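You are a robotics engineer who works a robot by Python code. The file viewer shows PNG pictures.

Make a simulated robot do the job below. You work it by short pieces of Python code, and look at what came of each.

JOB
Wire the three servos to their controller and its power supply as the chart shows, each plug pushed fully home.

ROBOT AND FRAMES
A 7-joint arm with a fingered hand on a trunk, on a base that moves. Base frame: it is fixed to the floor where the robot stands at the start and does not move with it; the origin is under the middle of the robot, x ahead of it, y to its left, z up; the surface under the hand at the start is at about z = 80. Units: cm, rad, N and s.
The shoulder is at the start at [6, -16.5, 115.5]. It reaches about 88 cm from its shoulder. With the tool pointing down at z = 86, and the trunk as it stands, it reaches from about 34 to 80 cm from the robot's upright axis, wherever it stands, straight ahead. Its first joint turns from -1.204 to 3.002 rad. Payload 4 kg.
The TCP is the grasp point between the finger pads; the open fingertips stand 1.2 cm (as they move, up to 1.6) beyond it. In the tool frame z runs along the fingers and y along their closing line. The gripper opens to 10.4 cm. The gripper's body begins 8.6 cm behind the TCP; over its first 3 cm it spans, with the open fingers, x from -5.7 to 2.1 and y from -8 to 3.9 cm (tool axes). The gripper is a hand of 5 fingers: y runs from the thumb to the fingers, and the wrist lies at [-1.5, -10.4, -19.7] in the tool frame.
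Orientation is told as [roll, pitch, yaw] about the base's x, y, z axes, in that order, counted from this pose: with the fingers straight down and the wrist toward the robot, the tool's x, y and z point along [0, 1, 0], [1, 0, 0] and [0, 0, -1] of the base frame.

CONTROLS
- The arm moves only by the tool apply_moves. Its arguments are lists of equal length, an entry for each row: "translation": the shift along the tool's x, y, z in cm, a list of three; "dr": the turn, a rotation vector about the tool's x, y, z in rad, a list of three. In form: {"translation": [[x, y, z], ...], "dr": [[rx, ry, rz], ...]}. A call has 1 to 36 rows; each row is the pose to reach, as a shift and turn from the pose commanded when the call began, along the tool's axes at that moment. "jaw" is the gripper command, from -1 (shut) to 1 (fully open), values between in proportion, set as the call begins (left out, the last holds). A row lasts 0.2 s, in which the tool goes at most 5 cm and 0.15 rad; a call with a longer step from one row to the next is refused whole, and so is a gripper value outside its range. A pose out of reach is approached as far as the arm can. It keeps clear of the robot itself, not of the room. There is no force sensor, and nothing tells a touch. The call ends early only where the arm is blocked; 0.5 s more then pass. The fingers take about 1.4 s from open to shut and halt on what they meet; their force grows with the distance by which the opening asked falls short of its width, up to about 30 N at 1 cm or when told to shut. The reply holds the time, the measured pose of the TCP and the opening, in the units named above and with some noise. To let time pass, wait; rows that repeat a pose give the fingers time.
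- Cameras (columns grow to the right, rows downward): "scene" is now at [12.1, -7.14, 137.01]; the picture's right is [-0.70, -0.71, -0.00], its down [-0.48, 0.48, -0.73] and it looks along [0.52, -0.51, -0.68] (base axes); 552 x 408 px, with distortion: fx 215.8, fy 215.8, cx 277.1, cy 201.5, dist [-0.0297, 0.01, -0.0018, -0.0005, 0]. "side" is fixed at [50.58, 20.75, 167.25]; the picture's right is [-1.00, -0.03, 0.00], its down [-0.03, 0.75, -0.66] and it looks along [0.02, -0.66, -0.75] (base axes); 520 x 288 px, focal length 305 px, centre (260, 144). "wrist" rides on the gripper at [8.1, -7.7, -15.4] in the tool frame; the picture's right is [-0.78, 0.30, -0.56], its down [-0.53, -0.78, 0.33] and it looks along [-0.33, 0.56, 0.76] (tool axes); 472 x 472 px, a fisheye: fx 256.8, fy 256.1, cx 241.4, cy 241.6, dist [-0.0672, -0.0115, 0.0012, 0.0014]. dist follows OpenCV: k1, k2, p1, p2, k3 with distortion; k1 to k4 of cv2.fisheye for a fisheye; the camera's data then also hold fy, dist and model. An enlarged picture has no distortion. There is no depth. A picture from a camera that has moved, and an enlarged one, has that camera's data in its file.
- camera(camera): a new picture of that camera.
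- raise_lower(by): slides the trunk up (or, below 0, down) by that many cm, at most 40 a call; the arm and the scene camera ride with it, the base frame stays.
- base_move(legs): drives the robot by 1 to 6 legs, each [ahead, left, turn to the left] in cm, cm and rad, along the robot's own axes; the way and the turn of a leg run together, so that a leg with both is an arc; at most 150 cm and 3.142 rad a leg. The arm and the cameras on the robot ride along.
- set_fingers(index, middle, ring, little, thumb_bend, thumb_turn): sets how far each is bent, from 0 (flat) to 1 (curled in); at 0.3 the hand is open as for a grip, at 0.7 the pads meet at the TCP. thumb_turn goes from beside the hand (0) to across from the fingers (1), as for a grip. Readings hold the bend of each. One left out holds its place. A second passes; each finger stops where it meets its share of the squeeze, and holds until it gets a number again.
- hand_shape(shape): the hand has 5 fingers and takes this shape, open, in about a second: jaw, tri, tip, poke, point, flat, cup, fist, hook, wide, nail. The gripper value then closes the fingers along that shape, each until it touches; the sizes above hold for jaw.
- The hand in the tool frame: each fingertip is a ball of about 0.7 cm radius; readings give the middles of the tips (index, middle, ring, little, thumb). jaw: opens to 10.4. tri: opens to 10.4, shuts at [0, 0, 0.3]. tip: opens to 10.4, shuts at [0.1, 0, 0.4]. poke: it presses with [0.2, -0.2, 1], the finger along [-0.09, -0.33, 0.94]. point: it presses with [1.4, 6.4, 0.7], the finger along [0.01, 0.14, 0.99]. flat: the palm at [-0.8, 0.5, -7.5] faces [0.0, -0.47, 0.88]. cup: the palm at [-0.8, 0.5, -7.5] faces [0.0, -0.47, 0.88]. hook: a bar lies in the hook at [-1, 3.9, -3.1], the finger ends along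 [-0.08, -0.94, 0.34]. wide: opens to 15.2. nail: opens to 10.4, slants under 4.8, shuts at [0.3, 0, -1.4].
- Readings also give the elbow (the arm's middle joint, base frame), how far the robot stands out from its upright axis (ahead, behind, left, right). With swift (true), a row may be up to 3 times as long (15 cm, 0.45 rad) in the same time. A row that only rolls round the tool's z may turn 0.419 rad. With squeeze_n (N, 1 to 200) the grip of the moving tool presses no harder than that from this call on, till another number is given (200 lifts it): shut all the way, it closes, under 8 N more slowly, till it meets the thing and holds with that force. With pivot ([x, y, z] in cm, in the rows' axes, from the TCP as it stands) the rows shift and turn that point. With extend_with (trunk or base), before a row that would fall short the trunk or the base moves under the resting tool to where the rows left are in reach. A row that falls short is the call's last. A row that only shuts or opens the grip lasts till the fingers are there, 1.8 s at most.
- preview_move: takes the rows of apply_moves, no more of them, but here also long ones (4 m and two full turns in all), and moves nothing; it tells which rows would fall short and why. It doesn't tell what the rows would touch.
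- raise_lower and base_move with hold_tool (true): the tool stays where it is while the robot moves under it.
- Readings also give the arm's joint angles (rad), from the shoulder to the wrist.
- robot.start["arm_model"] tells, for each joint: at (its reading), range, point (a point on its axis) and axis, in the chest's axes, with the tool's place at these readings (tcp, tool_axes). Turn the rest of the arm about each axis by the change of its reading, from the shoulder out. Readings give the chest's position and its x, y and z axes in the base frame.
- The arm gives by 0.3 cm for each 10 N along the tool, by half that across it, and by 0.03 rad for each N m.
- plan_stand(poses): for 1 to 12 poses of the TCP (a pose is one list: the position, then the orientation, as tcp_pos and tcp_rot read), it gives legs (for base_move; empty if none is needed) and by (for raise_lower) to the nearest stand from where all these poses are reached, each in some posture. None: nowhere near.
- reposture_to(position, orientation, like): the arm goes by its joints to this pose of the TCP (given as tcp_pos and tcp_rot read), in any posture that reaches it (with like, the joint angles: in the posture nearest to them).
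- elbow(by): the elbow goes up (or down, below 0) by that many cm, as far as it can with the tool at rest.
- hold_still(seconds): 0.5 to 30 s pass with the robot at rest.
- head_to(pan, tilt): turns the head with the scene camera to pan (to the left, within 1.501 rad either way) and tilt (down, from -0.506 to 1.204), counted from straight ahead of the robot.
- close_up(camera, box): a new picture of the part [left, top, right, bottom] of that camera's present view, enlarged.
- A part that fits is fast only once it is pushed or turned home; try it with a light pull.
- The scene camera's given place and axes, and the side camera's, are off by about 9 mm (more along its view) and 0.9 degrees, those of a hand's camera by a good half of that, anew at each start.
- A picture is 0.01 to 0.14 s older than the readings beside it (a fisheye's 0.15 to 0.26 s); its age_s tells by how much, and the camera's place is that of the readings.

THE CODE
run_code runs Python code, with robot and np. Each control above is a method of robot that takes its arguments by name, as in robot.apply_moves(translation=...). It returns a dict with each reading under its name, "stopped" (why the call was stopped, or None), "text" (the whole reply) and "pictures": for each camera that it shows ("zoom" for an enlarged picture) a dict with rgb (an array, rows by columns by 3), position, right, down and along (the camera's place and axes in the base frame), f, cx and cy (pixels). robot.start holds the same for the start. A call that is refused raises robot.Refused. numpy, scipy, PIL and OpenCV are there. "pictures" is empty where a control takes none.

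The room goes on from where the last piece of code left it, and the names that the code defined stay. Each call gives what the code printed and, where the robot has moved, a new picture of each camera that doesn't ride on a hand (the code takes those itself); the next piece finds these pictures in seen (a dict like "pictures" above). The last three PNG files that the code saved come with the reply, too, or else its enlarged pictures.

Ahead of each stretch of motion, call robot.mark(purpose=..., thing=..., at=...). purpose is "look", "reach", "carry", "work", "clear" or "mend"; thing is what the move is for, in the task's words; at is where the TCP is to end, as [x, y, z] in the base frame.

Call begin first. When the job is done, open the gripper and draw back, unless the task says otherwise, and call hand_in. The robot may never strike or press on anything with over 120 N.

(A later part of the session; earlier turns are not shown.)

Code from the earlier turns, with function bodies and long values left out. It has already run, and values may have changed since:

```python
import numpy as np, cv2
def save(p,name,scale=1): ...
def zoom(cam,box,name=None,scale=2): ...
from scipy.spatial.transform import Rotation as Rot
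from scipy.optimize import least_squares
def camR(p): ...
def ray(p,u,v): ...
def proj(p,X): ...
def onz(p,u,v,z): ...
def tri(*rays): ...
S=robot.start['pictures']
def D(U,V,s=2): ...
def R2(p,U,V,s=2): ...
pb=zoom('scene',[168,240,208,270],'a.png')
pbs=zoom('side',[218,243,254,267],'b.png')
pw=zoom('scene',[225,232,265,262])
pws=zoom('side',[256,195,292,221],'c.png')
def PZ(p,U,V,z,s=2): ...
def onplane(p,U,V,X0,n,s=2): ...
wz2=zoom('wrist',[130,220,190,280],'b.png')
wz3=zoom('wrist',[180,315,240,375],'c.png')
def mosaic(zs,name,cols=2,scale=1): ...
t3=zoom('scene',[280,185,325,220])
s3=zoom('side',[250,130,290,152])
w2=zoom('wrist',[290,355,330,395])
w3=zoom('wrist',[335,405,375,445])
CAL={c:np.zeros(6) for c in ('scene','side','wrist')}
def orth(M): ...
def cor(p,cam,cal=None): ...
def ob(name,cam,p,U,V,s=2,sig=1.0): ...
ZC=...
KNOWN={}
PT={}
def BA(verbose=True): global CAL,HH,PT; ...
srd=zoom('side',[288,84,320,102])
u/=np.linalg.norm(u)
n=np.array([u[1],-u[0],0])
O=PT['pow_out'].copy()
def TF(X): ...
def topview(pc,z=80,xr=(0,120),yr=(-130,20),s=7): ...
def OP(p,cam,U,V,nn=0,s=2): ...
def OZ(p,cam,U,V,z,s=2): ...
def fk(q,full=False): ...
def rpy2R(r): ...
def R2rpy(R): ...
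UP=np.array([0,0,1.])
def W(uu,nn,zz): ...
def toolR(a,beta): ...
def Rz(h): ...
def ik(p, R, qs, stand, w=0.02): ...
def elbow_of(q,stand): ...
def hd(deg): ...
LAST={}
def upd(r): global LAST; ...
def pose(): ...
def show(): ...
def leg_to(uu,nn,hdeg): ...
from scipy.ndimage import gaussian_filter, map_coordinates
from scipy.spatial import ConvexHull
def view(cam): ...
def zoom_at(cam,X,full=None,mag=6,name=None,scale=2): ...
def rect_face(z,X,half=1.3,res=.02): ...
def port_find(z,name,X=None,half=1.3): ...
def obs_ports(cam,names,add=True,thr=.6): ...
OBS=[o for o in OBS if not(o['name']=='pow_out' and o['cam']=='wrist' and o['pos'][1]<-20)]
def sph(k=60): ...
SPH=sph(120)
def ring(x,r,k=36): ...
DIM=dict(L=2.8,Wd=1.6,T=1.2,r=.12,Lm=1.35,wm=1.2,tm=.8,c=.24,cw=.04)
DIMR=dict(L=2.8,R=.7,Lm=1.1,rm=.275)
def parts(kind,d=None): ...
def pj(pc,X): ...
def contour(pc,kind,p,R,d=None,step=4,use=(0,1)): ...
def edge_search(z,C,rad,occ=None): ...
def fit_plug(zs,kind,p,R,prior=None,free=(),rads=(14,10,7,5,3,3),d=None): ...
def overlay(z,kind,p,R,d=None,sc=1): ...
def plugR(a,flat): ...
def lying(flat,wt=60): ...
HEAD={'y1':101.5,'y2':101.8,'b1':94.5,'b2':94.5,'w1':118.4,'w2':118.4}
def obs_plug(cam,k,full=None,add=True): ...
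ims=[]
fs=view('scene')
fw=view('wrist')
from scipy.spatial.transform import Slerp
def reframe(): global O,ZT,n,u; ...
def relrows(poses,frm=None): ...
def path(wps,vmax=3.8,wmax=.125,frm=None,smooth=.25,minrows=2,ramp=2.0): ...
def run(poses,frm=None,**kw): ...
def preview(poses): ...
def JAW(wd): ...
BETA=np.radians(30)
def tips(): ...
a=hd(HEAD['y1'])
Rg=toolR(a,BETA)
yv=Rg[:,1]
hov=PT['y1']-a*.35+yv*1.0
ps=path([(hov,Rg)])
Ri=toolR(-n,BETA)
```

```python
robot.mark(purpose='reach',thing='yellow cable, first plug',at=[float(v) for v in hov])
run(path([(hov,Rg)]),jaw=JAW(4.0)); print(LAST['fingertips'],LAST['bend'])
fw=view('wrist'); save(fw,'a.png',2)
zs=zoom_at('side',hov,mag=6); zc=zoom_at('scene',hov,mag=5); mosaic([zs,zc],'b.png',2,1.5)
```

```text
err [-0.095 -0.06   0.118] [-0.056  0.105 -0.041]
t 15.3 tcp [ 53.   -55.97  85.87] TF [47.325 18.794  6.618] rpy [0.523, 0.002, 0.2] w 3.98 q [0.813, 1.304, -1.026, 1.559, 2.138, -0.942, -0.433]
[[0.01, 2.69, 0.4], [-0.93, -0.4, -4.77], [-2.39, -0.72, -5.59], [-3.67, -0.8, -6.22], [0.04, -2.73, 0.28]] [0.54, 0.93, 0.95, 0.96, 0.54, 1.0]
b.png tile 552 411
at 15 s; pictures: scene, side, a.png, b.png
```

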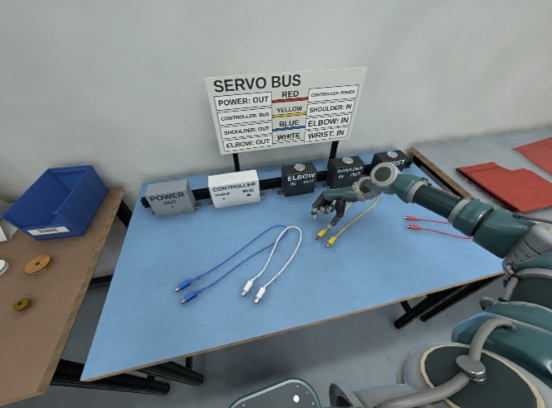

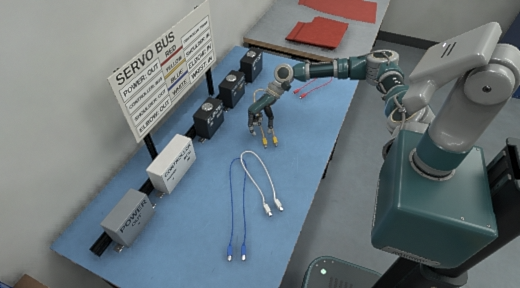

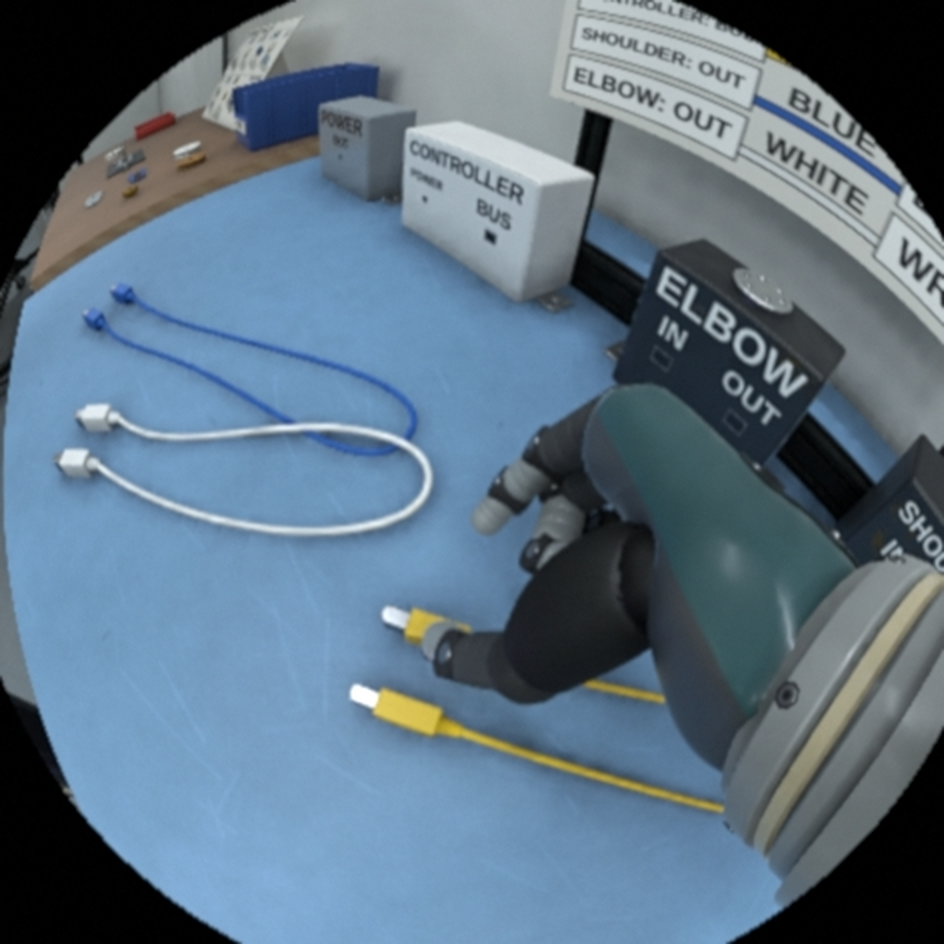

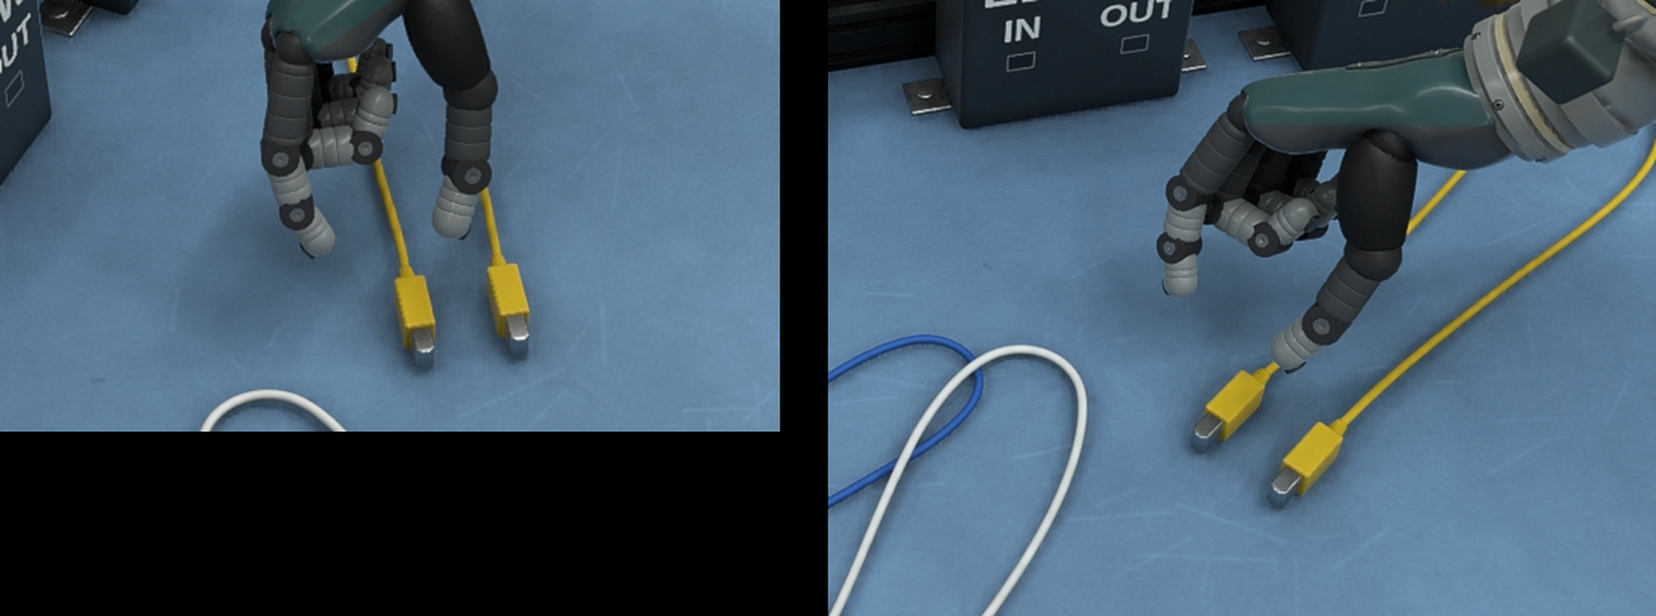

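```python
r=upd(robot.camera(camera='wrist')); fw=r['pictures']['wrist']; print(LAST.keys()); show()
ims=obs_ports('wrist',['con_pow','con_bus','el_in','el_out'])+obs_ports('scene',['el_in','sh_in'])
mosaic(ims,'a.png',6,1)
ov=[obs_plug('wrist','y2',fw)]
tp=tips(); TZ={}
def draw_ball(z,X,rad=.7,sc=1):
    im=z['rgb'].copy(); pc=cor(z,z['cam']); c=pj(pc,X[None])[0]
    d=X-pc['position']; d/=np.linalg.norm(d); e1=np.cross(d,UP); e1/=np.linalg.norm(e1); e2=np.cross(d,e1); t=np.arange(24)*np.pi/12
    for q in pj(pc,X+rad*(np.cos(t)[:,None]*e1+np.sin(t)[:,None]*e2)): cv2.circle(im,(int(round(q[0])),int(round(q[1]))),1,(255,0,0),-1)
    return im
for cam,mag in (('wrist',7),('side',18),('scene',22)):
    f=view(cam)
    for i in (0,4):
        z=zoom_at(cam,tp[i],f,mag); TZ[cam,i]=z
mosaic([draw_ball(TZ[c,i],tp[i]) for i in (0,4) for c in ('wrist','side','scene')],'b.png',3)
save(ov[0],'c.png')
```

```text
dict_keys(['stopped', 'taken'])
Traceback (most recent call last):
  File "code22", line 2, in <module>
    r=upd(robot.camera(camera='wrist')); fw=r['pictures']['wrist']; print(LAST.keys()); show()
                                                                                        ~~~~^^
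  File "code16", line 10, in show
    p,R=pose(); print('t',LAST['t'],'tcp',p,'TF',TF(p),'rpy',LAST['tcp_rot'],'w',LAST['gripper_width'],'q',LAST['joint angles'])
        ~~~~^^
  File "code16", line 8, in pose
    def pose(): return np.array(LAST['tcp_pos'],float),rpy2R(LAST['tcp_rot'])
                                ~~~~^^^^^^^^^^^
KeyError: 'tcp_pos'
at 15 s; pictures: none, as the robot has not moved
```

```python
def upd(r):
    LAST.update({k:v for k,v in r.items() if k not in('pictures','text')})
    if r.get('stopped'): print('STOPPED',r['stopped'])
    return r
print(r['taken'],r['text'])
LAST.update({'t':15.3,'tcp_pos':[53.,-55.97,85.87],'tcp_rot':[0.523,0.002,0.2],'gripper_width':3.98,'joint angles':[0.813,1.304,-1.026,1.559,2.138,-0.942,-0.433],'fingertips':[[0.01, 2.69, 0.4], [-0.93, -0.4, -4.77], [-2.39, -0.72, -5.59], [-3.67, -0.8, -6.22], [0.04, -2.73, 0.28]]})
p,R=pose(); print('cam in tool',R.T@(fw['position']-p),R.T@camR(fw))
R0_=rpy2R(robot.start['tcp_rot']); print(R0_.T@(S['wrist']['position']-robot.start['tcp_pos']),R0_.T@camR(S['wrist']))
for i in range(3): f=view('wrist'); print(f['position'],f['along'],f['right'])
ims=obs_ports('wrist',['con_pow','con_bus','el_in','el_out'])+obs_ports('scene',['el_in','sh_in'])
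mosaic(ims,'a.png',6,1)
ov=[obs_plug('wrist','y2',fw)]
tp=tips(); TZ={}
def draw_ball(z,X,rad=.7,sc=1):
    im=z['rgb'].copy(); pc=cor(z,z['cam']); c=pj(pc,X[None])[0]
    d=X-pc['position']; d/=np.linalg.norm(d); e1=np.cross(d,UP); e1/=np.linalg.norm(e1); e2=np.cross(d,e1); t=np.arange(24)*np.pi/12
    for q in pj(pc,X+rad*(np.cos(t)[:,None]*e1+np.sin(t)[:,None]*e2)): cv2.circle(im,(int(round(q[0])),int(round(q[1]))),1,(255,0,0),-1)
    return im
for cam,mag in (('wrist',7),('side',18),('scene',22)):
    f=view(cam)
    for i in (0,4):
        z=zoom_at(cam,tp[i],f,mag); TZ[cam,i]=z
mosaic([draw_ball(TZ[c,i],tp[i]) for i in (0,4) for c in ('wrist','side','scene')],'b.png',3)
save(ov[0],'c.png')
```

```text
taken
cam in tool [  8.292  -7.624 -15.367] [[-0.776 -0.535 -0.333]
 [ 0.297 -0.776  0.557]
 [-0.556  0.333  0.761]]
[  8.109  -7.738 -15.481] [[-0.776 -0.534 -0.336]
 [ 0.295 -0.778  0.556]
 [-0.558  0.332  0.761]]
[ 45.66 -57.96 103.34] [ 0.526  0.2   -0.827] [ 0.48  -0.873  0.094]
[ 45.66 -57.96 103.34] [ 0.526  0.2   -0.827] [ 0.48  -0.873  0.094]
[ 45.66 -57.96 103.34] [ 0.526  0.2   -0.827] [ 0.48  -0.873  0.094]
wrist con_pow [0.27  0.506] 0.03
wrist con_bus [-0.46   0.103] 0.46
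wrist el_in [-0.46   0.135] 0.46
wrist el_out [-0.46   0.119] 0.49
scene el_in [-0.027  0.035] 0.91
scene sh_in [ 0.009 -0.024] 0.9
a.png tile 131 131
wrist y2 [-0.001  0.572  0.001] 0.73 96
b.png tile 552 472
at 15 s; pictures: a.png, b.png, c.png
```

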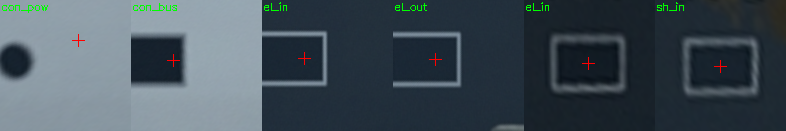

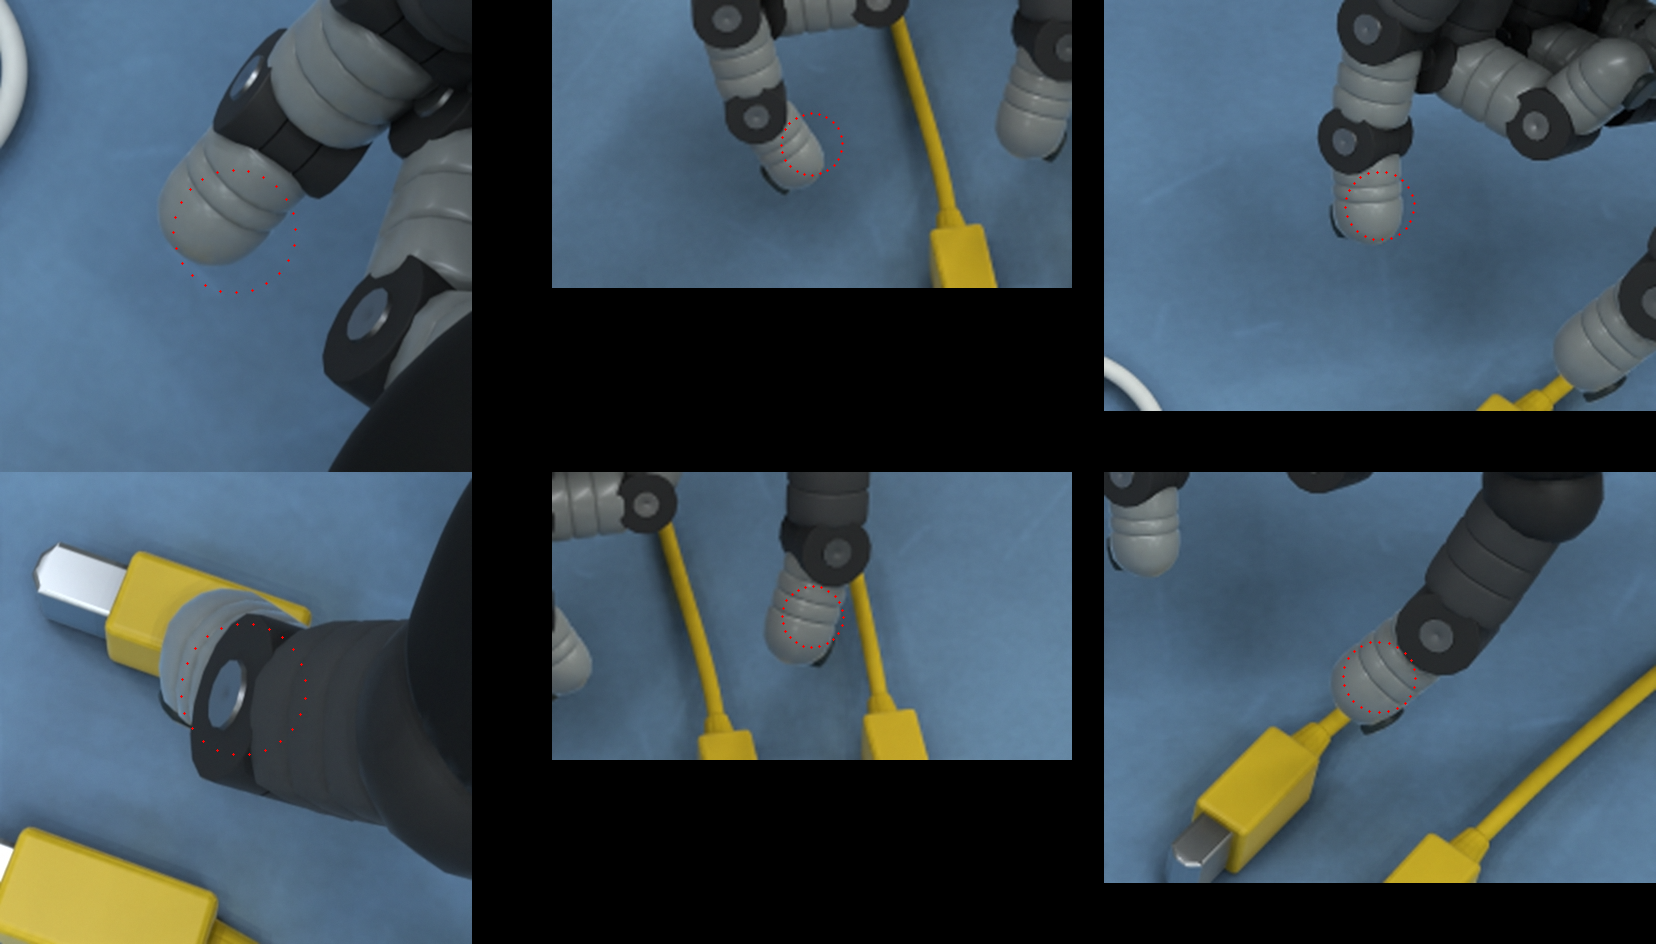

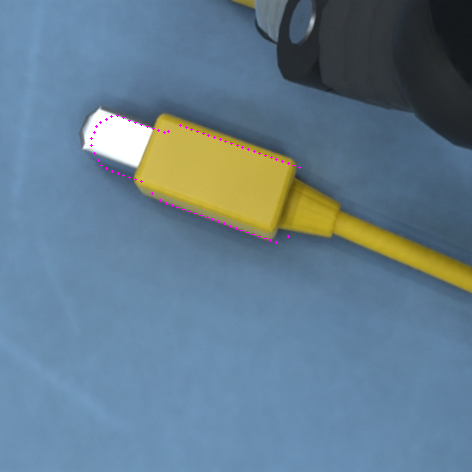

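```python
OBS=[o for o in OBS if not(o['name']=='y2' and o['cam']=='wrist' and o['pos'][2]<110)]
for c in ('wrist','scene'):
    seenp=[]
    for o in OBS:
        if o['cam']==c:
            k=tuple(o['pos'])+tuple(o['R'][:,2].round(4))
            if k not in seenp: seenp.append(k); print(c,o['name'],o['pos'],o['R'][:,2].round(4),o['R'][:,0].round(4))
ims=[]
for k in ['con_pow','con_bus','el_in','el_out']:
    z=zoom_at('wrist',PT[k],fw); f=port_find(z,k,half=2.4); print(k,f['d'],f['score']); ims.append(f['im'])
    if f['score']>.7: ob(k,'wrist',z,*f['uv'],s=1,sig=.7)
mosaic(ims,'a.png',4,1)
PTs=dict(PT); PT['y2']=PT['y2']+np.array([.15,.6,0]); ov=obs_plug('wrist','y2',fw); PT['y2']=PTs['y2']; save(ov,'b.png')
BA()
```

```text
wrist FL [ 40.53  -8.31 122.53] [ 0.554 -0.334 -0.763] [ 0.297 -0.777  0.555]
wrist con_pow [ 51.18 -32.92 122.58] [ 0.427 -0.485 -0.763] [ 0.046 -0.831  0.554]
scene pow_out [ 12.1   -7.14 137.01] [ 0.521 -0.514 -0.682] [-0.703 -0.711 -0.001]
scene pow_out [ 27.61 -19.99 136.5 ] [ 0.571 -0.395 -0.719] [-0.571 -0.821 -0.002]
scene el_in [ 27.53 -20.1  136.5 ] [ 0.572 -0.394 -0.719] [-0.571 -0.821 -0.003]
con_pow [-1.013  0.083] 0.9946147203445435
con_bus [-0.931  0.103] 0.9942004680633545
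el_in [-0.741  0.135] 0.9100459218025208
el_out [-0.683  0.119] 0.9071589112281799
a.png tile 241 241
wrist y2 [-0.197  0.194  0.   ] 0.65 110
scene [ 0.934 -0.596 -2.487] [0.447 0.194 0.241] sd [0.116 0.133 0.087] [0.056 0.061 0.053]
side [ 0.248 -0.663 -0.372] [-0.594 -0.318  0.18 ] sd [0.176 0.187 0.148] [0.087 0.084 0.072]
wrist [ 0.635  0.151 -0.215] [0.173 0.325 0.083] sd [0.089 0.104 0.061] [0.044 0.061 0.054]
{'zt': np.float64(80.22), 'hb': np.float64(1.52), 'hp': np.float64(4.7), 'h1': np.float64(0.84), 'h2': np.float64(0.28)} [0.113 0.08  0.086 0.109 0.115]
rms 0.8897771921210067 [('y2', 'scene', np.float64(3.3))]
BL [114.428 -13.066  80.242] [0.188 0.096 0.117]
BR [  68.846 -123.969   80.218] [0.166 0.308 0.12 ]
FL [53.37  11.954 80.208] [0.087 0.072 0.116]
FR [  7.917 -98.58   80.218] [0.107 0.243 0.12 ]
b1 [ 60.813 -13.354  81.739] [0.085 0.064 0.098]
b2 [ 56.839 -13.624  81.73 ] [0.08  0.063 0.098]
con_bolt [ 86.017 -31.884  81.051] [0.127 0.097 0.12 ]
con_bus [ 77.863 -43.887  84.929] [0.085 0.073 0.088]
con_pow [ 81.301 -35.574  84.927] [0.089 0.07  0.086]
el_bolt [ 75.926 -56.293  81.063] [0.119 0.116 0.12 ]
el_in [ 71.595 -59.09   84.92 ] [0.082 0.074 0.094]
el_out [ 69.316 -64.611  84.913] [0.093 0.073 0.097]
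el_tab [ 75.377 -55.164  80.498] [0.119 0.116 0.125]
pow_bolt [ 93.551 -13.359  81.049] [0.142 0.079 0.118]
pow_out [ 87.929 -19.406  84.909] [0.107 0.075 0.097]
pow_tabL [ 93.007 -12.141  80.492] [0.144 0.079 0.123]
sh_bolt [ 68.591 -73.751  81.071] [0.122 0.139 0.121]
sh_in [ 64.399 -76.559  84.911] [0.096 0.096 0.099]
sh_out [ 62.125 -82.098  84.911] [0.101 0.108 0.099]
sh_tab [ 68.135 -72.729  80.499] [0.119 0.138 0.126]
thp [ 42.947 -15.751 109.102] [0.082 0.087 0.119]
w1 [ 50.339 -27.45   81.698] [0.073 0.059 0.092]
w2 [ 46.856 -29.363  81.699] [0.07  0.06  0.096]
wr_in [ 57.193 -94.039  84.911] [0.104 0.131 0.099]
y1 [ 51.78  -55.711  81.735] [0.085 0.081 0.098]
y2 [ 47.842 -56.358  81.798] [0.078 0.067 0.097]
at 15 s; pictures: a.png, b.png
```

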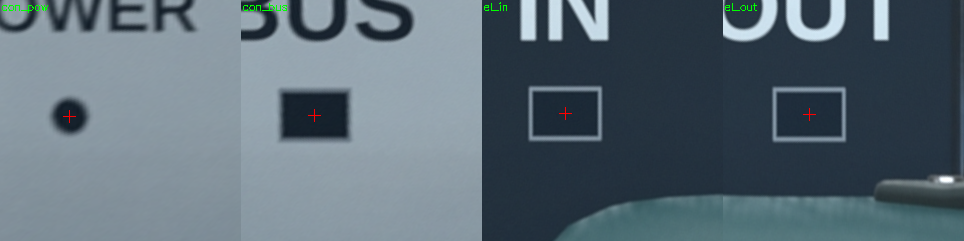

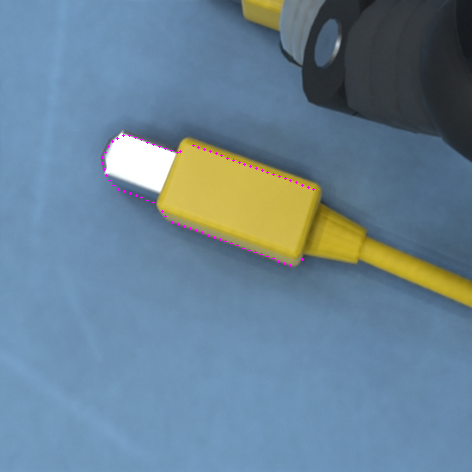

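```python
CAMT=np.array([8.12,-7.7,-15.42]); CAMR=orth(np.array([[-0.776,-0.5345,-0.3345],[0.296,-0.777,0.5565],[-0.557,0.3325,0.761]]))
def toolpic(z):
    q=dict(z); q['position']=CAMT; q['right'],q['down'],q['along']=CAMR.T; return q
def ob_tool(name,z,U,V,Xt,s=1,sig=3):
    ob(name,'wrist',toolpic(z),U,V,s,sig); OBS[-1]['fixed']=True; KNOWN[name]=(np.array(Xt,float),.05); PT[name]=np.array(Xt,float)
ft=np.array(LAST['fingertips'])
ob_tool('tI0',TZ['wrist',0],213,211,ft[0]); ob_tool('tT0',TZ['wrist',4],228,186,ft[4],sig=6)
for nm,i,a_,b_,c_ in (('wI0',0,(243,163),(265,209),(213,211)),('wT0',4,(247,161),(267,212),(228,186))):
    ob(nm,'side',TZ['side',i],*a_,s=1); ob(nm,'scene',TZ['scene',i],*b_,s=1); ob(nm,'wrist',TZ['wrist',i],*c_,s=1,sig=4); KNOWN[nm]=(tp[i],.15); PT[nm]=tp[i]
OBS=[o for o in OBS if not(o['name']=='y2' and o['cam']=='wrist' and o['pos'][2]<110)]
ob('y2','wrist',zoom_at('wrist',PTs['y2']+np.array([.15,.6,0])-UP*.8,fw) if False else ov_z,0,0) if False else None
zy2=zoom_at('wrist',PT['y2']-UP*.8,fw,name='a.png')
from scipy.sparse import lil_matrix
def BA(verbose=True,showpts=True):
    global CAL,PT,HH,SHOT
    names=sorted({o['name'] for o in OBS}); idx={n_:i for i,n_ in enumerate(names)}
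    X0=[PT[n_] if n_ in PT else tri(*[(o['pos'],o['R']@o['dc']) for o in OBS if o['name']==n_])[0] for n_ in names]
    cams=['scene','side','wrist']; hs=['zt','hb','hp','h1','h2']
    key=lambda o:(o['cam'],)+tuple(o['pos'].round(2))
    shots=sorted({key(o) for o in OBS}); si=np.array([shots.index(key(o)) for o in OBS]); ns=len(shots)
    ssig=np.array([[.08]*3+[.0015]*3 for s_ in shots])
    for o,i in zip(OBS,si):
        if o.get('fixed') or o['cam']=='side': ssig[i]=[.03]*3+[.0005]*3 if o.get('fixed') else 1e-4
    first=np.array([o['cam']!='side' and not o.get('fixed') and o['pos'][1]>-9 and o['pos'][0]<42 for o in OBS])
    x0=np.concatenate([np.concatenate([CAL[c] for c in cams]),[80,1.6,4.5,.5,.2],np.zeros(3),np.zeros(6*ns),np.ravel(X0)]); k0=26+6*ns
    ci=np.array([cams.index(o['cam']) for o in OBS]); pi=np.array([idx[o['name']] for o in OBS])
    pos=np.array([o['pos'] for o in OBS]); Rs=np.array([o['R'] for o in OBS]); dc=np.array([o['dc'] for o in OBS]); sg=np.array([o['sig'] for o in OBS])
    def res(x,parts=False):
        cal=x[:18].reshape(3,6); h=dict(zip(hs,x[18:23])); od=x[23:26]; sh=x[26:k0].reshape(-1,6); X=x[k0:].reshape(-1,3)
        c=cal[ci]+sh[si]*ssig[si]; Rc=Rot.from_rotvec(c[:,3:]).as_matrix(); Xo=X[pi].copy(); Xo[first]=Xo[first]@Rz(od[2]).T+[od[0],od[1],0]
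        v=np.einsum('nji,nj->ni',Rs,Xo-pos)-c[:,:3]; v=np.einsum('nji,nj->ni',Rc,v); v/=np.linalg.norm(v,axis=1)[:,None]
        e=(v-dc)/sg[:,None]
        if parts: return e
        e=e.ravel(); r=[np.sign(e)*np.sqrt(4*np.log1p(e*e/4)),sh.ravel(),od/[.4,.4,.004]]
        r.append((cal/np.array([[.5,.5,1.1,.01,.01,.01],[.5,.5,1.1,.01,.01,.01],[.3,.3,.6,.006,.006,.006]])).ravel())
        r.append([(h['zt']-80)/.5,(h['hb']-1.6)/.05])
        r.append([(X[idx[n_],2]-h['zt']-(h[k] if k else 0))/.03 for n_,k in ZC.items() if n_ in idx])
        pl=np.array([X[idx[k]] for k in PORTS]); d_=pl[-1]-pl[0]; d_/=np.linalg.norm(d_); r.append(((pl[1:-1]-pl[0])@np.cross(d_,UP))/.02)
        for n_,(P,s) in KNOWN.items():
            if n_ in idx: r.append((X[idx[n_]]-P)/s)
        return np.concatenate(r)
    s=least_squares(res,x0,x_scale='jac',max_nfev=40)
    x=s.x; CAL={c:x[6*i:6*i+6].copy() for i,c in enumerate(cams)}; HH=dict(zip(hs,x[18:23])); PT.update({n_:x[k0+3*i:k0+3+3*i].copy() for n_,i in idx.items()})
    sd=np.sqrt(np.diag(np.linalg.inv(s.jac.T@s.jac))); SHOT={k:x[26+6*i:32+6*i]*ssig[i] for i,k in enumerate(shots)}; reframe()
    if verbose:
        for i,c in enumerate(cams): print(c,CAL[c][:3],np.degrees(CAL[c][3:]),'sd',sd[6*i:6*i+3],np.degrees(sd[6*i+3:6*i+6]))
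        print({k:round(float(v),2) for k,v in HH.items()},sd[18:23],'odo',x[23:26],'cost',s.cost)
        for k,v in SHOT.items(): print('  ',k[0],np.array(k[1:]),v[:3],np.degrees(v[3:]))
        e=np.linalg.norm(res(x,True),axis=1); print('rms',np.sqrt((e**2).mean()),[(o['name'],o['cam'],round(float(a_),1)) for o,a_ in zip(OBS,e) if a_>2])
        if showpts:
            for n_,i in idx.items():
                if n_ in PORTS or len(n_)<=3: print(n_,PT[n_],TF(PT[n_]),sd[k0+3*i:k0+3+3*i],PT[n_]-KNOWN[n_][0] if n_ in KNOWN else '')
PORTS=['pow_out','con_pow','con_bus','el_in','el_out','sh_in','sh_out','wr_in']
BA()
```

```text
scene [ 0.529 -0.459 -2.139] [0.272 0.353 0.101] sd [0.156 0.145 0.242] [0.12  0.134 0.145]
side [-0.149 -0.264  0.357] [-0.539 -0.109 -0.041] sd [0.236 0.182 0.372] [0.096 0.124 0.166]
wrist [ 0.291  0.052 -0.014] [-0.052  0.222 -0.007] sd [0.064 0.069 0.148] [0.101 0.122 0.153]
{'zt': 80.1, 'hb': 1.59, 'hp': 4.6, 'h1': 0.77, 'h2': 0.23} [0.123 0.046 0.083 0.098 0.103] odo [-0.185  0.214 -0.   ] cost 22.58883844850406
   scene [ 12.1   -7.14 137.01] [-0.009 -0.032 -0.012] [-0.036 -0.014  0.009]
   scene [ 27.53 -20.1  136.5 ] [ 0.013  0.013 -0.015] [ 0.014  0.013 -0.017]
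   scene [ 27.61 -19.99 136.5 ] [0.01  0.007 0.015] [0.028 0.009 0.011]
   side [ 50.58  20.75 167.25] [-0. -0.  0.] [-0. -0. -0.]
   wrist [  8.12  -7.7  -15.42] [-0.003 -0.007  0.001] [ 0.002 -0.001  0.   ]
   wrist [ 40.53  -8.31 122.53] [-0.007  0.015  0.01 ] [-0.006  0.006 -0.01 ]
   wrist [ 45.66 -57.96 103.34] [0.045 0.039 0.003] [ 0.004 -0.     0.036]
   wrist [ 51.18 -32.92 122.58] [ 0.003  0.003 -0.021] [-0.023  0.015 -0.028]
rms 0.6173096073312088 []
BL [113.655 -12.988  80.103] [-15.708 -21.733   0.005] [0.335 0.211 0.125] 
BR [  68.733 -123.209   80.098] [103.316 -21.878   0.   ] [0.243 0.436 0.127] 
FL [53.359 11.807 80.098] [-15.833  43.462  -0.   ] [0.19  0.214 0.126] 
FR [  8.223 -98.313  80.098] [103.179  43.553   0.   ] [0.248 0.347 0.127] 
b1 [ 60.688 -13.304  81.691] [ 4.635 27.172  1.593] [0.137 0.133 0.121] 
b2 [ 56.747 -13.575  81.688] [ 6.379 30.718  1.59 ] [0.132 0.133 0.121] 
con_bus [ 77.653 -43.6    84.707] [26.254  0.001  4.609] [0.117 0.095 0.108] 
con_pow [ 81.043 -35.333  84.707] [17.32  -0.007  4.609] [0.136 0.105 0.109] 
el_in [ 71.455 -58.744  84.702] [42.617  0.006  4.603] [0.098 0.096 0.108] 
el_out [ 69.208 -64.256  84.7  ] [48.57  -0.001  4.601] [0.099 0.106 0.109] 
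pow_out [ 87.593 -19.3    84.697] [0.    0.    4.598] [0.181 0.143 0.11 ] 
sh_in [ 64.329 -76.183  84.698] [61.457  0.     4.6  ] [0.11  0.138 0.11 ] 
sh_out [ 62.072 -81.705  84.702] [67.422 -0.001  4.604] [0.121 0.158 0.111] 
tI0 [0.003 2.68  0.403] [ 12.813  89.392 -79.695] [0.043 0.045 0.047] [-0.007 -0.01   0.003]
tT0 [ 0.031 -2.736  0.277] [ 17.815  87.316 -79.821] [0.045 0.044 0.048] [-0.009 -0.006 -0.003]
thp [ 43.132 -15.696 108.867] [13.495 42.517 28.769] [0.119 0.153 0.141] 
w1 [ 50.298 -27.271  81.685] [21.496 31.502  1.587] [0.1   0.099 0.12 ] 
w2 [ 46.829 -29.164  81.682] [24.562 33.997  1.584] [0.099 0.098 0.121] 
wI0 [ 55.669 -55.091  85.523] [45.213 16.     5.425] [0.077 0.075 0.099] [0.074 0.141 0.   ]
wT0 [ 50.316 -56.223  85.642] [48.287 20.526  5.544] [0.078 0.075 0.098] [ 0.027  0.118 -0.011]
wr_in [ 57.183 -93.655  84.699] [80.334  0.     4.601] [0.147 0.201 0.111] 
y1 [ 51.751 -55.36   81.687] [46.945 19.524  1.588] [0.085 0.099 0.121] 
y2 [ 47.864 -56.133  81.684] [49.132 22.829  1.586] [0.087 0.102 0.121]
at 15 s; pictures: a.png
```

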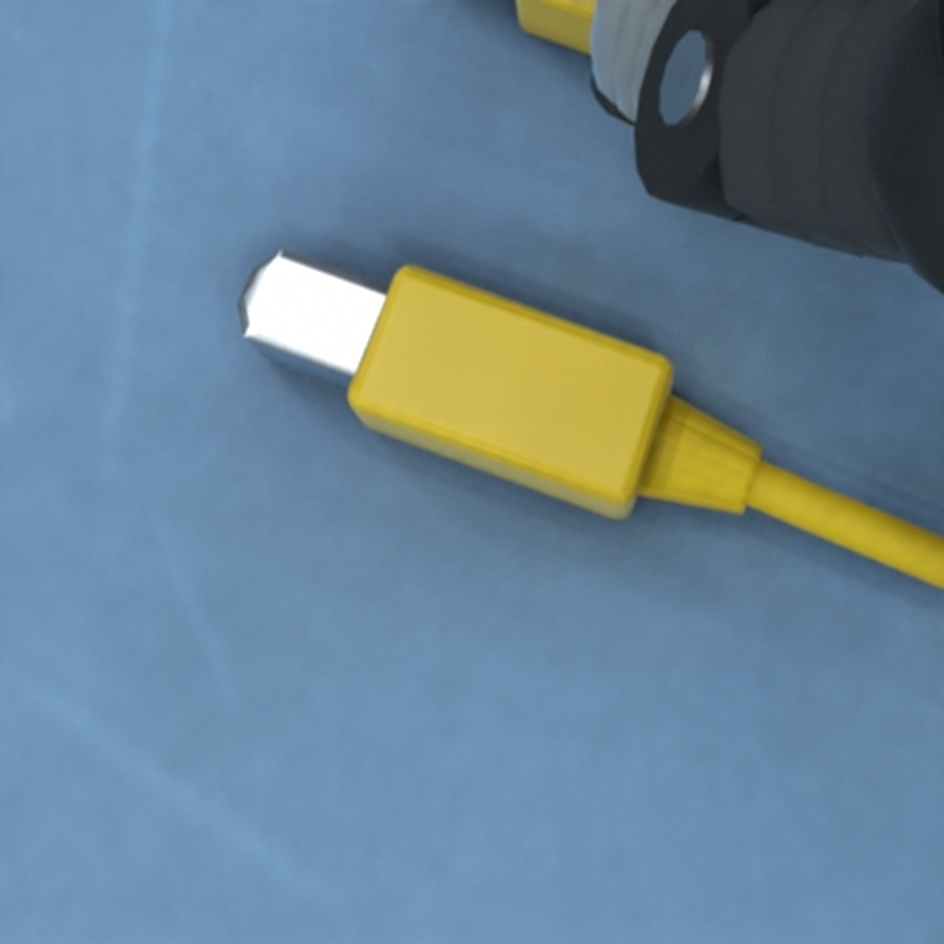

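```python
def feat(z):
    x=gaussian_filter(z['rgb'].astype(np.float32),(1,1,0)); s=x.sum(2)+60
    return np.stack([(x[...,0]-x[...,1])/s*400,(x[...,1]-x[...,2])/s*400,x.mean(2)*.35],-1)
def edge_search(z,C,rad,occ=None):
    if 'ft' not in z: z['ft']=feat(z)
    s=np.arange(-rad-1,rad+1.01,.5); P=C[:,None,4:6]+s[None,:,None]*C[:,None,6:8]
    v=np.stack([map_coordinates(z['ft'][...,c],[P[...,1],P[...,0]],order=1,mode='nearest') for c in range(3)],-1)
    g=np.linalg.norm(v[:,4:]-v[:,:-4],axis=2); s=s[2:-2]; gw=g*np.exp(-.5*(s/(rad*.9))**2)
    i=np.clip(gw.argmax(1),1,len(s)-2); a=np.arange(len(C)); g0,g1,g2=g[a,i-1],g[a,i],g[a,i+1]
    off=s[i]+.5*np.clip(.5*(g0-g2)/np.minimum(g0-2*g1+g2,-1e-6),-1,1)
    H,Wd=z['rgb'].shape[:2]; ok=(g1>4)&(C[:,4]>3)&(C[:,5]>3)&(C[:,4]<Wd-3)&(C[:,5]<H-3)
    if z.get('mask') is not None: ok&=z['mask'][np.clip(C[:,5].astype(int),0,H-1),np.clip(C[:,4].astype(int),0,Wd-1)]==0
    return C[:,4:6]+off[:,None]*C[:,6:8],ok,g1
print(pj(cor(zy2,'wrist'),PT['y2'][None])*2+.5)
zs2=zoom_at('side',PT['y2'],mag=14); zc2=zoom_at('scene',PT['y2'],mag=16)
a=hd(HEAD['y2']); f=fit_plug([zy2,zs2,zc2],'bus',PT['y2']+a*1.4-UP*.8,plugR(a,False),free=('L','Wd','T','Lm'),prior=lying(False),rads=(8,6,4,3,3))
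print(f['p'],np.degrees(np.arctan2(f['R'][1,0],f['R'][0,0])),{a:round(float(b),2) for a,b in f['d'].items()},f['rms'],f['n'])
mosaic([overlay(z,'bus',f['p'],f['R'],f['d']) for z in (zy2,zs2,zc2)],'a.png',3)
```

```text
[[532.109 384.856]]
[ 47.535 -54.648  80.958] 101.595155034727 {'L': 2.78, 'Wd': 1.53, 'T': 1.3, 'r': 0.12, 'Lm': 1.28, 'wm': 1.2, 'tm': 0.8, 'c': 0.24, 'cw': 0.04} 0.65529530268929 248
a.png tile 552 472
at 15 s; pictures: a.png
```

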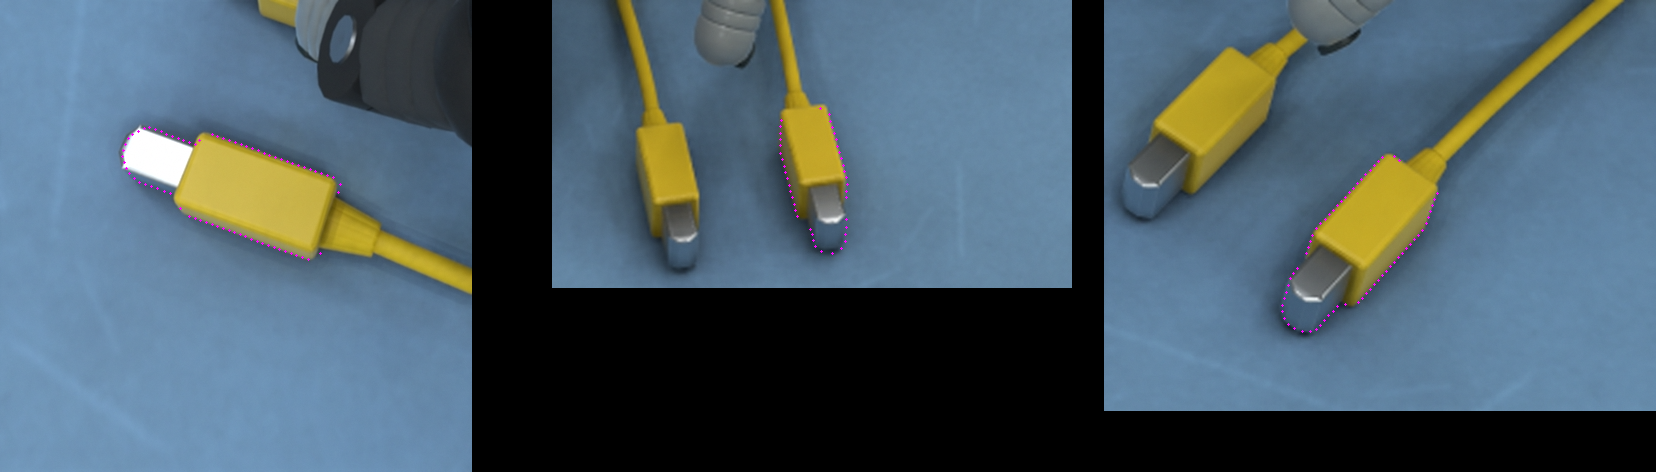

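```python
c=np.array([OZ(zy2,'wrist',*uv,81.63) for uv in [(402,262),(677,359),(631,503),(345,402)]]); print([np.linalg.norm(c[i]-c[(i+1)%4]) for i in range(4)],c.mean(0),PT['y2'])
m=np.array([OZ(zy2,'wrist',*uv,81.48) for uv in [(281,250),(386,293),(354,375),(246,337),(254,270),(238,304)]]); a=hd(101.7); h=np.cross(UP,a); print(np.stack([(m-c.mean(0))@a,(m-c.mean(0))@h],1)); print(np.stack([(c-c.mean(0))@a,(c-c.mean(0))@h],1))
cc_=c.mean(0); cc_[2]=81.69; ob('y2','wrist',zy2,*pj(cor(zy2,'wrist'),cc_[None])[0],s=1,sig=1.5)
BA(False); print(CAL,HH,PT['y1'],PT['y2'])
```

```text
[np.float64(2.7453332023390162), np.float64(1.2386792728206715), np.float64(2.756024706559672), np.float64(1.2524103222778709)] [ 47.82  -55.956  81.63 ] [ 47.864 -56.133  81.684]
[[ 2.512 -0.39 ]
 [ 1.425 -0.345]
 [ 1.417  0.388]
 [ 2.489  0.396]
 [ 2.673 -0.152]
 [ 2.683  0.162]]
[[ 1.371 -0.62 ]
 [-1.374 -0.625]
 [-1.377  0.614]
 [ 1.379  0.632]]
{'scene': array([ 0.508, -0.48 , -2.076,  0.004,  0.006,  0.002]), 'side': array([-0.162, -0.321,  0.462, -0.01 , -0.002, -0.001]), 'wrist': array([ 0.307,  0.06 ,  0.   , -0.001,  0.003,  0.   ])} {'zt': np.float64(80.1671831096179), 'hb': np.float64(1.5925966379695773), 'hp': np.float64(4.548154559779282), 'h1': np.float64(0.7325427656296823), 'h2': np.float64(0.19205801025373329)} [ 51.722 -55.289  81.757] [ 47.828 -56.022  81.769]
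at 15 s; pictures: none, as the robot has not moved
```

```python
DIM.update(L=2.78,Wd=1.6,T=1.25,Lm=1.3,c=.2,tm=.78)
def campose(f=None):
    f=f or view('wrist'); R=orth(camR(f))@CAMR.T; return f['position']-R@CAMT,R
def est():
    p1,R1=pose(); p2,R2_=campose(); print('reading vs camera pose',p2-p1,np.degrees(Rot.from_matrix(R2_@R1.T).as_rotvec()))
    return (p1+p2)/2,Rot.from_matrix([R1,R2_]).mean().as_matrix()
def flip_path(c,a,Rg,finger,frm,end=62,s0=1.2):
    """c: plug body centre (xy); finger 4 pushes toward +y of the tool, finger 0 toward -y"""
    d=Rg[:,1]*(1 if finger==4 else -1); rb=.76 if finger==4 else .68; tip=Rg@np.array(LAST['fingertips'][finger])
    piv=np.array([c[0],c[1],ZT])+d*DIM['T']/2; k=DIM['T']+rb
    P=lambda x,z:(piv+d*x+UP*z-tip,Rg)
    ps=path([P(-k-.5,3.0),P(-k-.45,s0-.05)],frm=frm,vmax=2.2,smooth=.15)
    ps+=[P(-k-.2,s0-.05)]
    for th in np.radians(np.arange(0,end+1,end/6)): ps.append(P(s0*np.sin(th)-k*np.cos(th),s0*np.cos(th)+k*np.sin(th)))
    return ps,piv+d*DIM['Wd']/2
a=hd(HEAD['y1']); Rg=toolR(a,BETA); frm=est()
ps,cnew=flip_path(PT['y1']-a*.05,a,Rg,4,frm)
for p,R in ps: print(p)
robot.mark(purpose='work',thing='roll the yellow plug onto its wide face',at=[float(v) for v in ps[-1][0]])
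run(ps,frm=frm)
zs_=zoom_at('side',cnew,mag=10); zc_=zoom_at('scene',cnew,mag=12); zw_=zoom_at('wrist',cnew+UP*.6,mag=4); mosaic([zs_,zc_,zw_],'a.png',3)
```

```text
reading vs camera pose [0.05  0.211 0.047] [ 0.057 -0.039  0.052]
[ 52.95  -55.773  85.457]
[ 52.768 -55.55   84.355]
[ 52.644 -55.378  82.993]
[ 52.634 -55.333  81.922]
[ 52.644 -55.331  81.54 ]
[ 52.889 -55.281  81.54 ]
[ 53.085 -55.241  81.59 ]
[ 53.328 -55.192  81.931]
[ 53.627 -55.131  82.222]
[ 53.972 -55.061  82.453]
[ 54.352 -54.984  82.618]
[ 54.755 -54.902  82.711]
[ 55.168 -54.818  82.728]
err [0.092 0.168 0.002] [ 0.056  0.128 -0.041]
t 18.3 tcp [ 55.26 -54.65  82.73] TF [44.924 16.504  2.563] rpy [0.525, 0.002, 0.2] w 3.98 q [0.831, 1.216, -1.08, 1.492, 2.108, -0.902, -0.443]
a.png tile 552 472
at 18 s; pictures: scene, side, a.png
```

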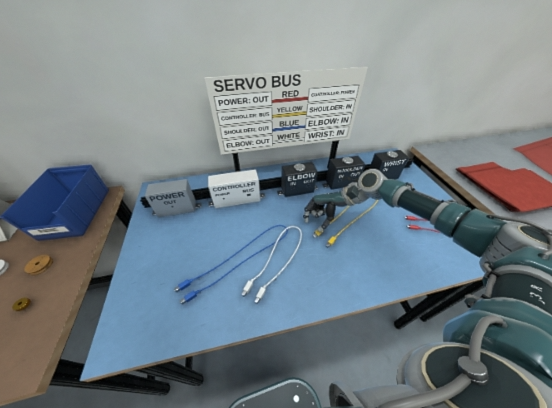

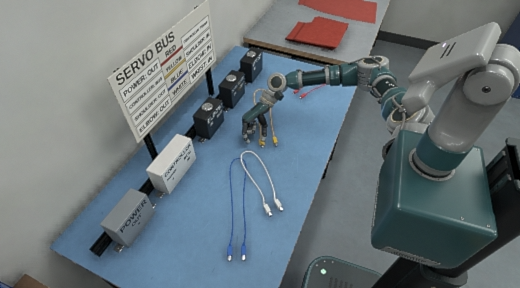

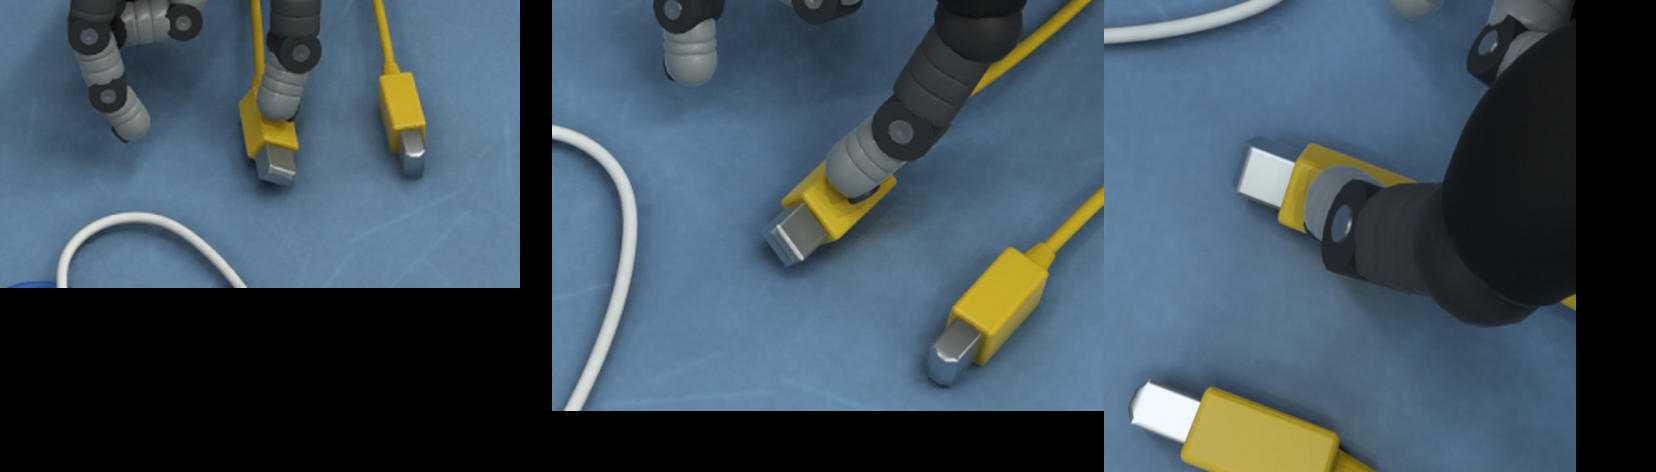

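```python
def finger_mask(z,extra=.25):
    pc=cor(z,z['cam']); p,R=(campose(z) if z['cam']=='wrist' else pose()); ft=np.array(LAST['fingertips']); m=np.zeros(z['rgb'].shape[:2],np.uint8)
    if z['cam']=='wrist': p,R=campose(z)
    for i,rb,back in ((0,.68,np.array([0.1,1.0,-1.3])),(4,.78,np.array([0,-.9,-1.6]))):
        for t,ex in ((0,0),(.5,.1),(1,.25),(1.5,.3),(2,.3),(2.6,.3)):
            X=p+R@(ft[i]+back*t); uv=pj(pc,X+SPH*(rb+ex+extra)); cv2.fillConvexPoly(m,cv2.convexHull(uv.astype(np.int32)),1)
    z['mask']=m; return z
def rolled(a,th,sgn):
    R=plugR(a,False); return Rot.from_rotvec(np.array(a)*th*sgn).as_matrix()@R
for z in (zs_,zc_,zw_): finger_mask(z)
d=Rg[:,1]; piv=cnew-d*.8; th=np.radians(62); sgn=np.sign(np.cross(a,UP)@d)
cen=piv+d*(-.625*np.cos(th)+.8*np.sin(th))+UP*(.625*np.sin(th)+.8*np.cos(th))+a*1.44
f=fit_plug([zs_,zc_,zw_],'bus',cen,rolled(a,th,sgn),rads=(10,7,5,3,3))
print(f['p'],f['p']-cen,f['R'],np.degrees(np.arccos(abs(f['R'][2,1]))),f['rms'])
print('thumb in plug frame',f['R'].T@(tips()[4]-f['p'])); est()
mosaic([overlay(z,'bus',f['p'],f['R']) for z in (zs_,zc_,zw_)],'a.png',3)
```

```text
[ 52.627 -53.914  81.016] [ 0.165 -0.194 -0.078] [[-0.179  0.884  0.431]
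 [ 0.984  0.157  0.087]
 [ 0.009  0.44  -0.898]] 63.9188728135185 0.7548119909138888
thumb in plug frame [-1.061  0.415 -1.474]
reading vs camera pose [ 0.062 -0.044 -0.078] [ 0.024  0.006 -0.018]
a.png tile 552 472
at 18 s; pictures: a.png
```

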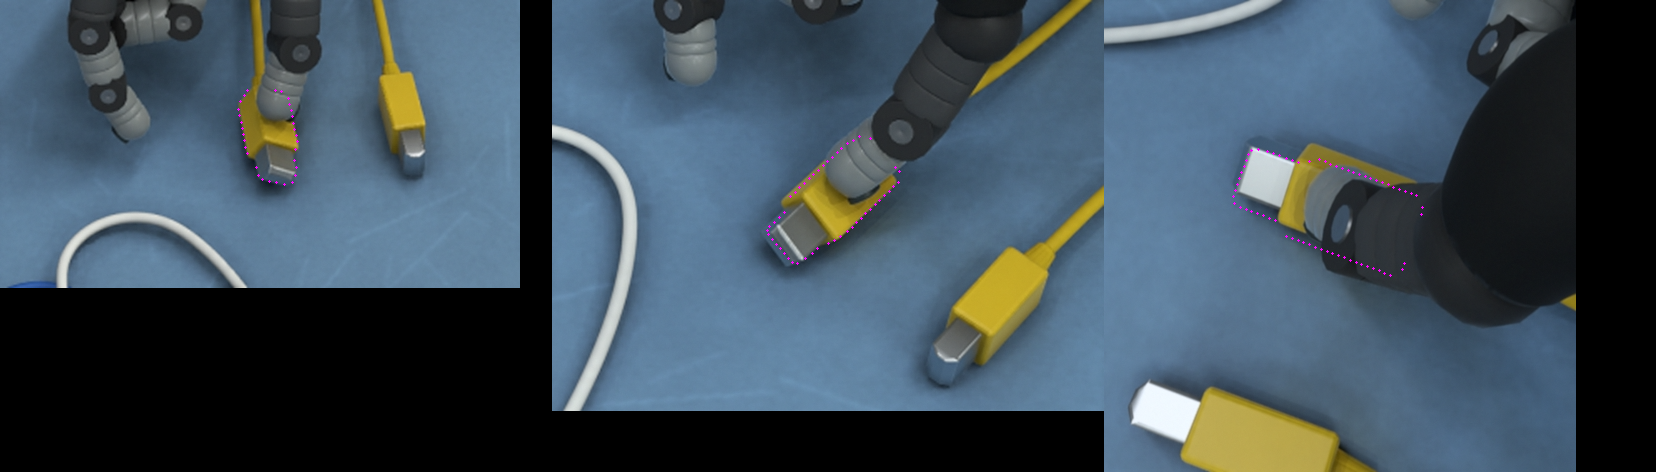

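```python
frm=est(); tip=Rg@np.array(LAST['fingertips'][4]); piv=cnew-d*.8+d*.1; k=2.01
P=lambda x,z:(piv+d*x+UP*z-tip,Rg)
print((tips()[4]-piv)@d,(tips()[4]-piv)[2])
ps=[P(.42,2.22),P(.68,2.12),P(.85,2.0),P(.9,1.97),P(.85,2.25),P(.3,2.65),P(-.8,2.7),P(-1.6,2.5),P(-1.9,2.3)]
run(ps,frm=frm)
zs_=zoom_at('side',cnew,mag=10); zc_=zoom_at('scene',cnew,mag=12); zw_=zoom_at('wrist',cnew+UP*.6,mag=4); mosaic([zs_,zc_,zw_],'a.png',3)
```

```text
reading vs camera pose [ 0.062 -0.044 -0.078] [ 0.024  0.006 -0.018]
0.13887716277234596 2.3460351477588546
err [ 0.019 -0.09  -0.02 ] [ 0.079  0.016 -0.041]
t 20.3 tcp [ 53.31 -55.29  82.67] TF [46.255 18.066  2.503] rpy [0.525, 0.0, 0.2] w 3.94 q [0.785, 1.271, -1.063, 1.529, 2.147, -0.89, -0.48]
a.png tile 552 472
at 20 s; pictures: scene, side, a.png
```

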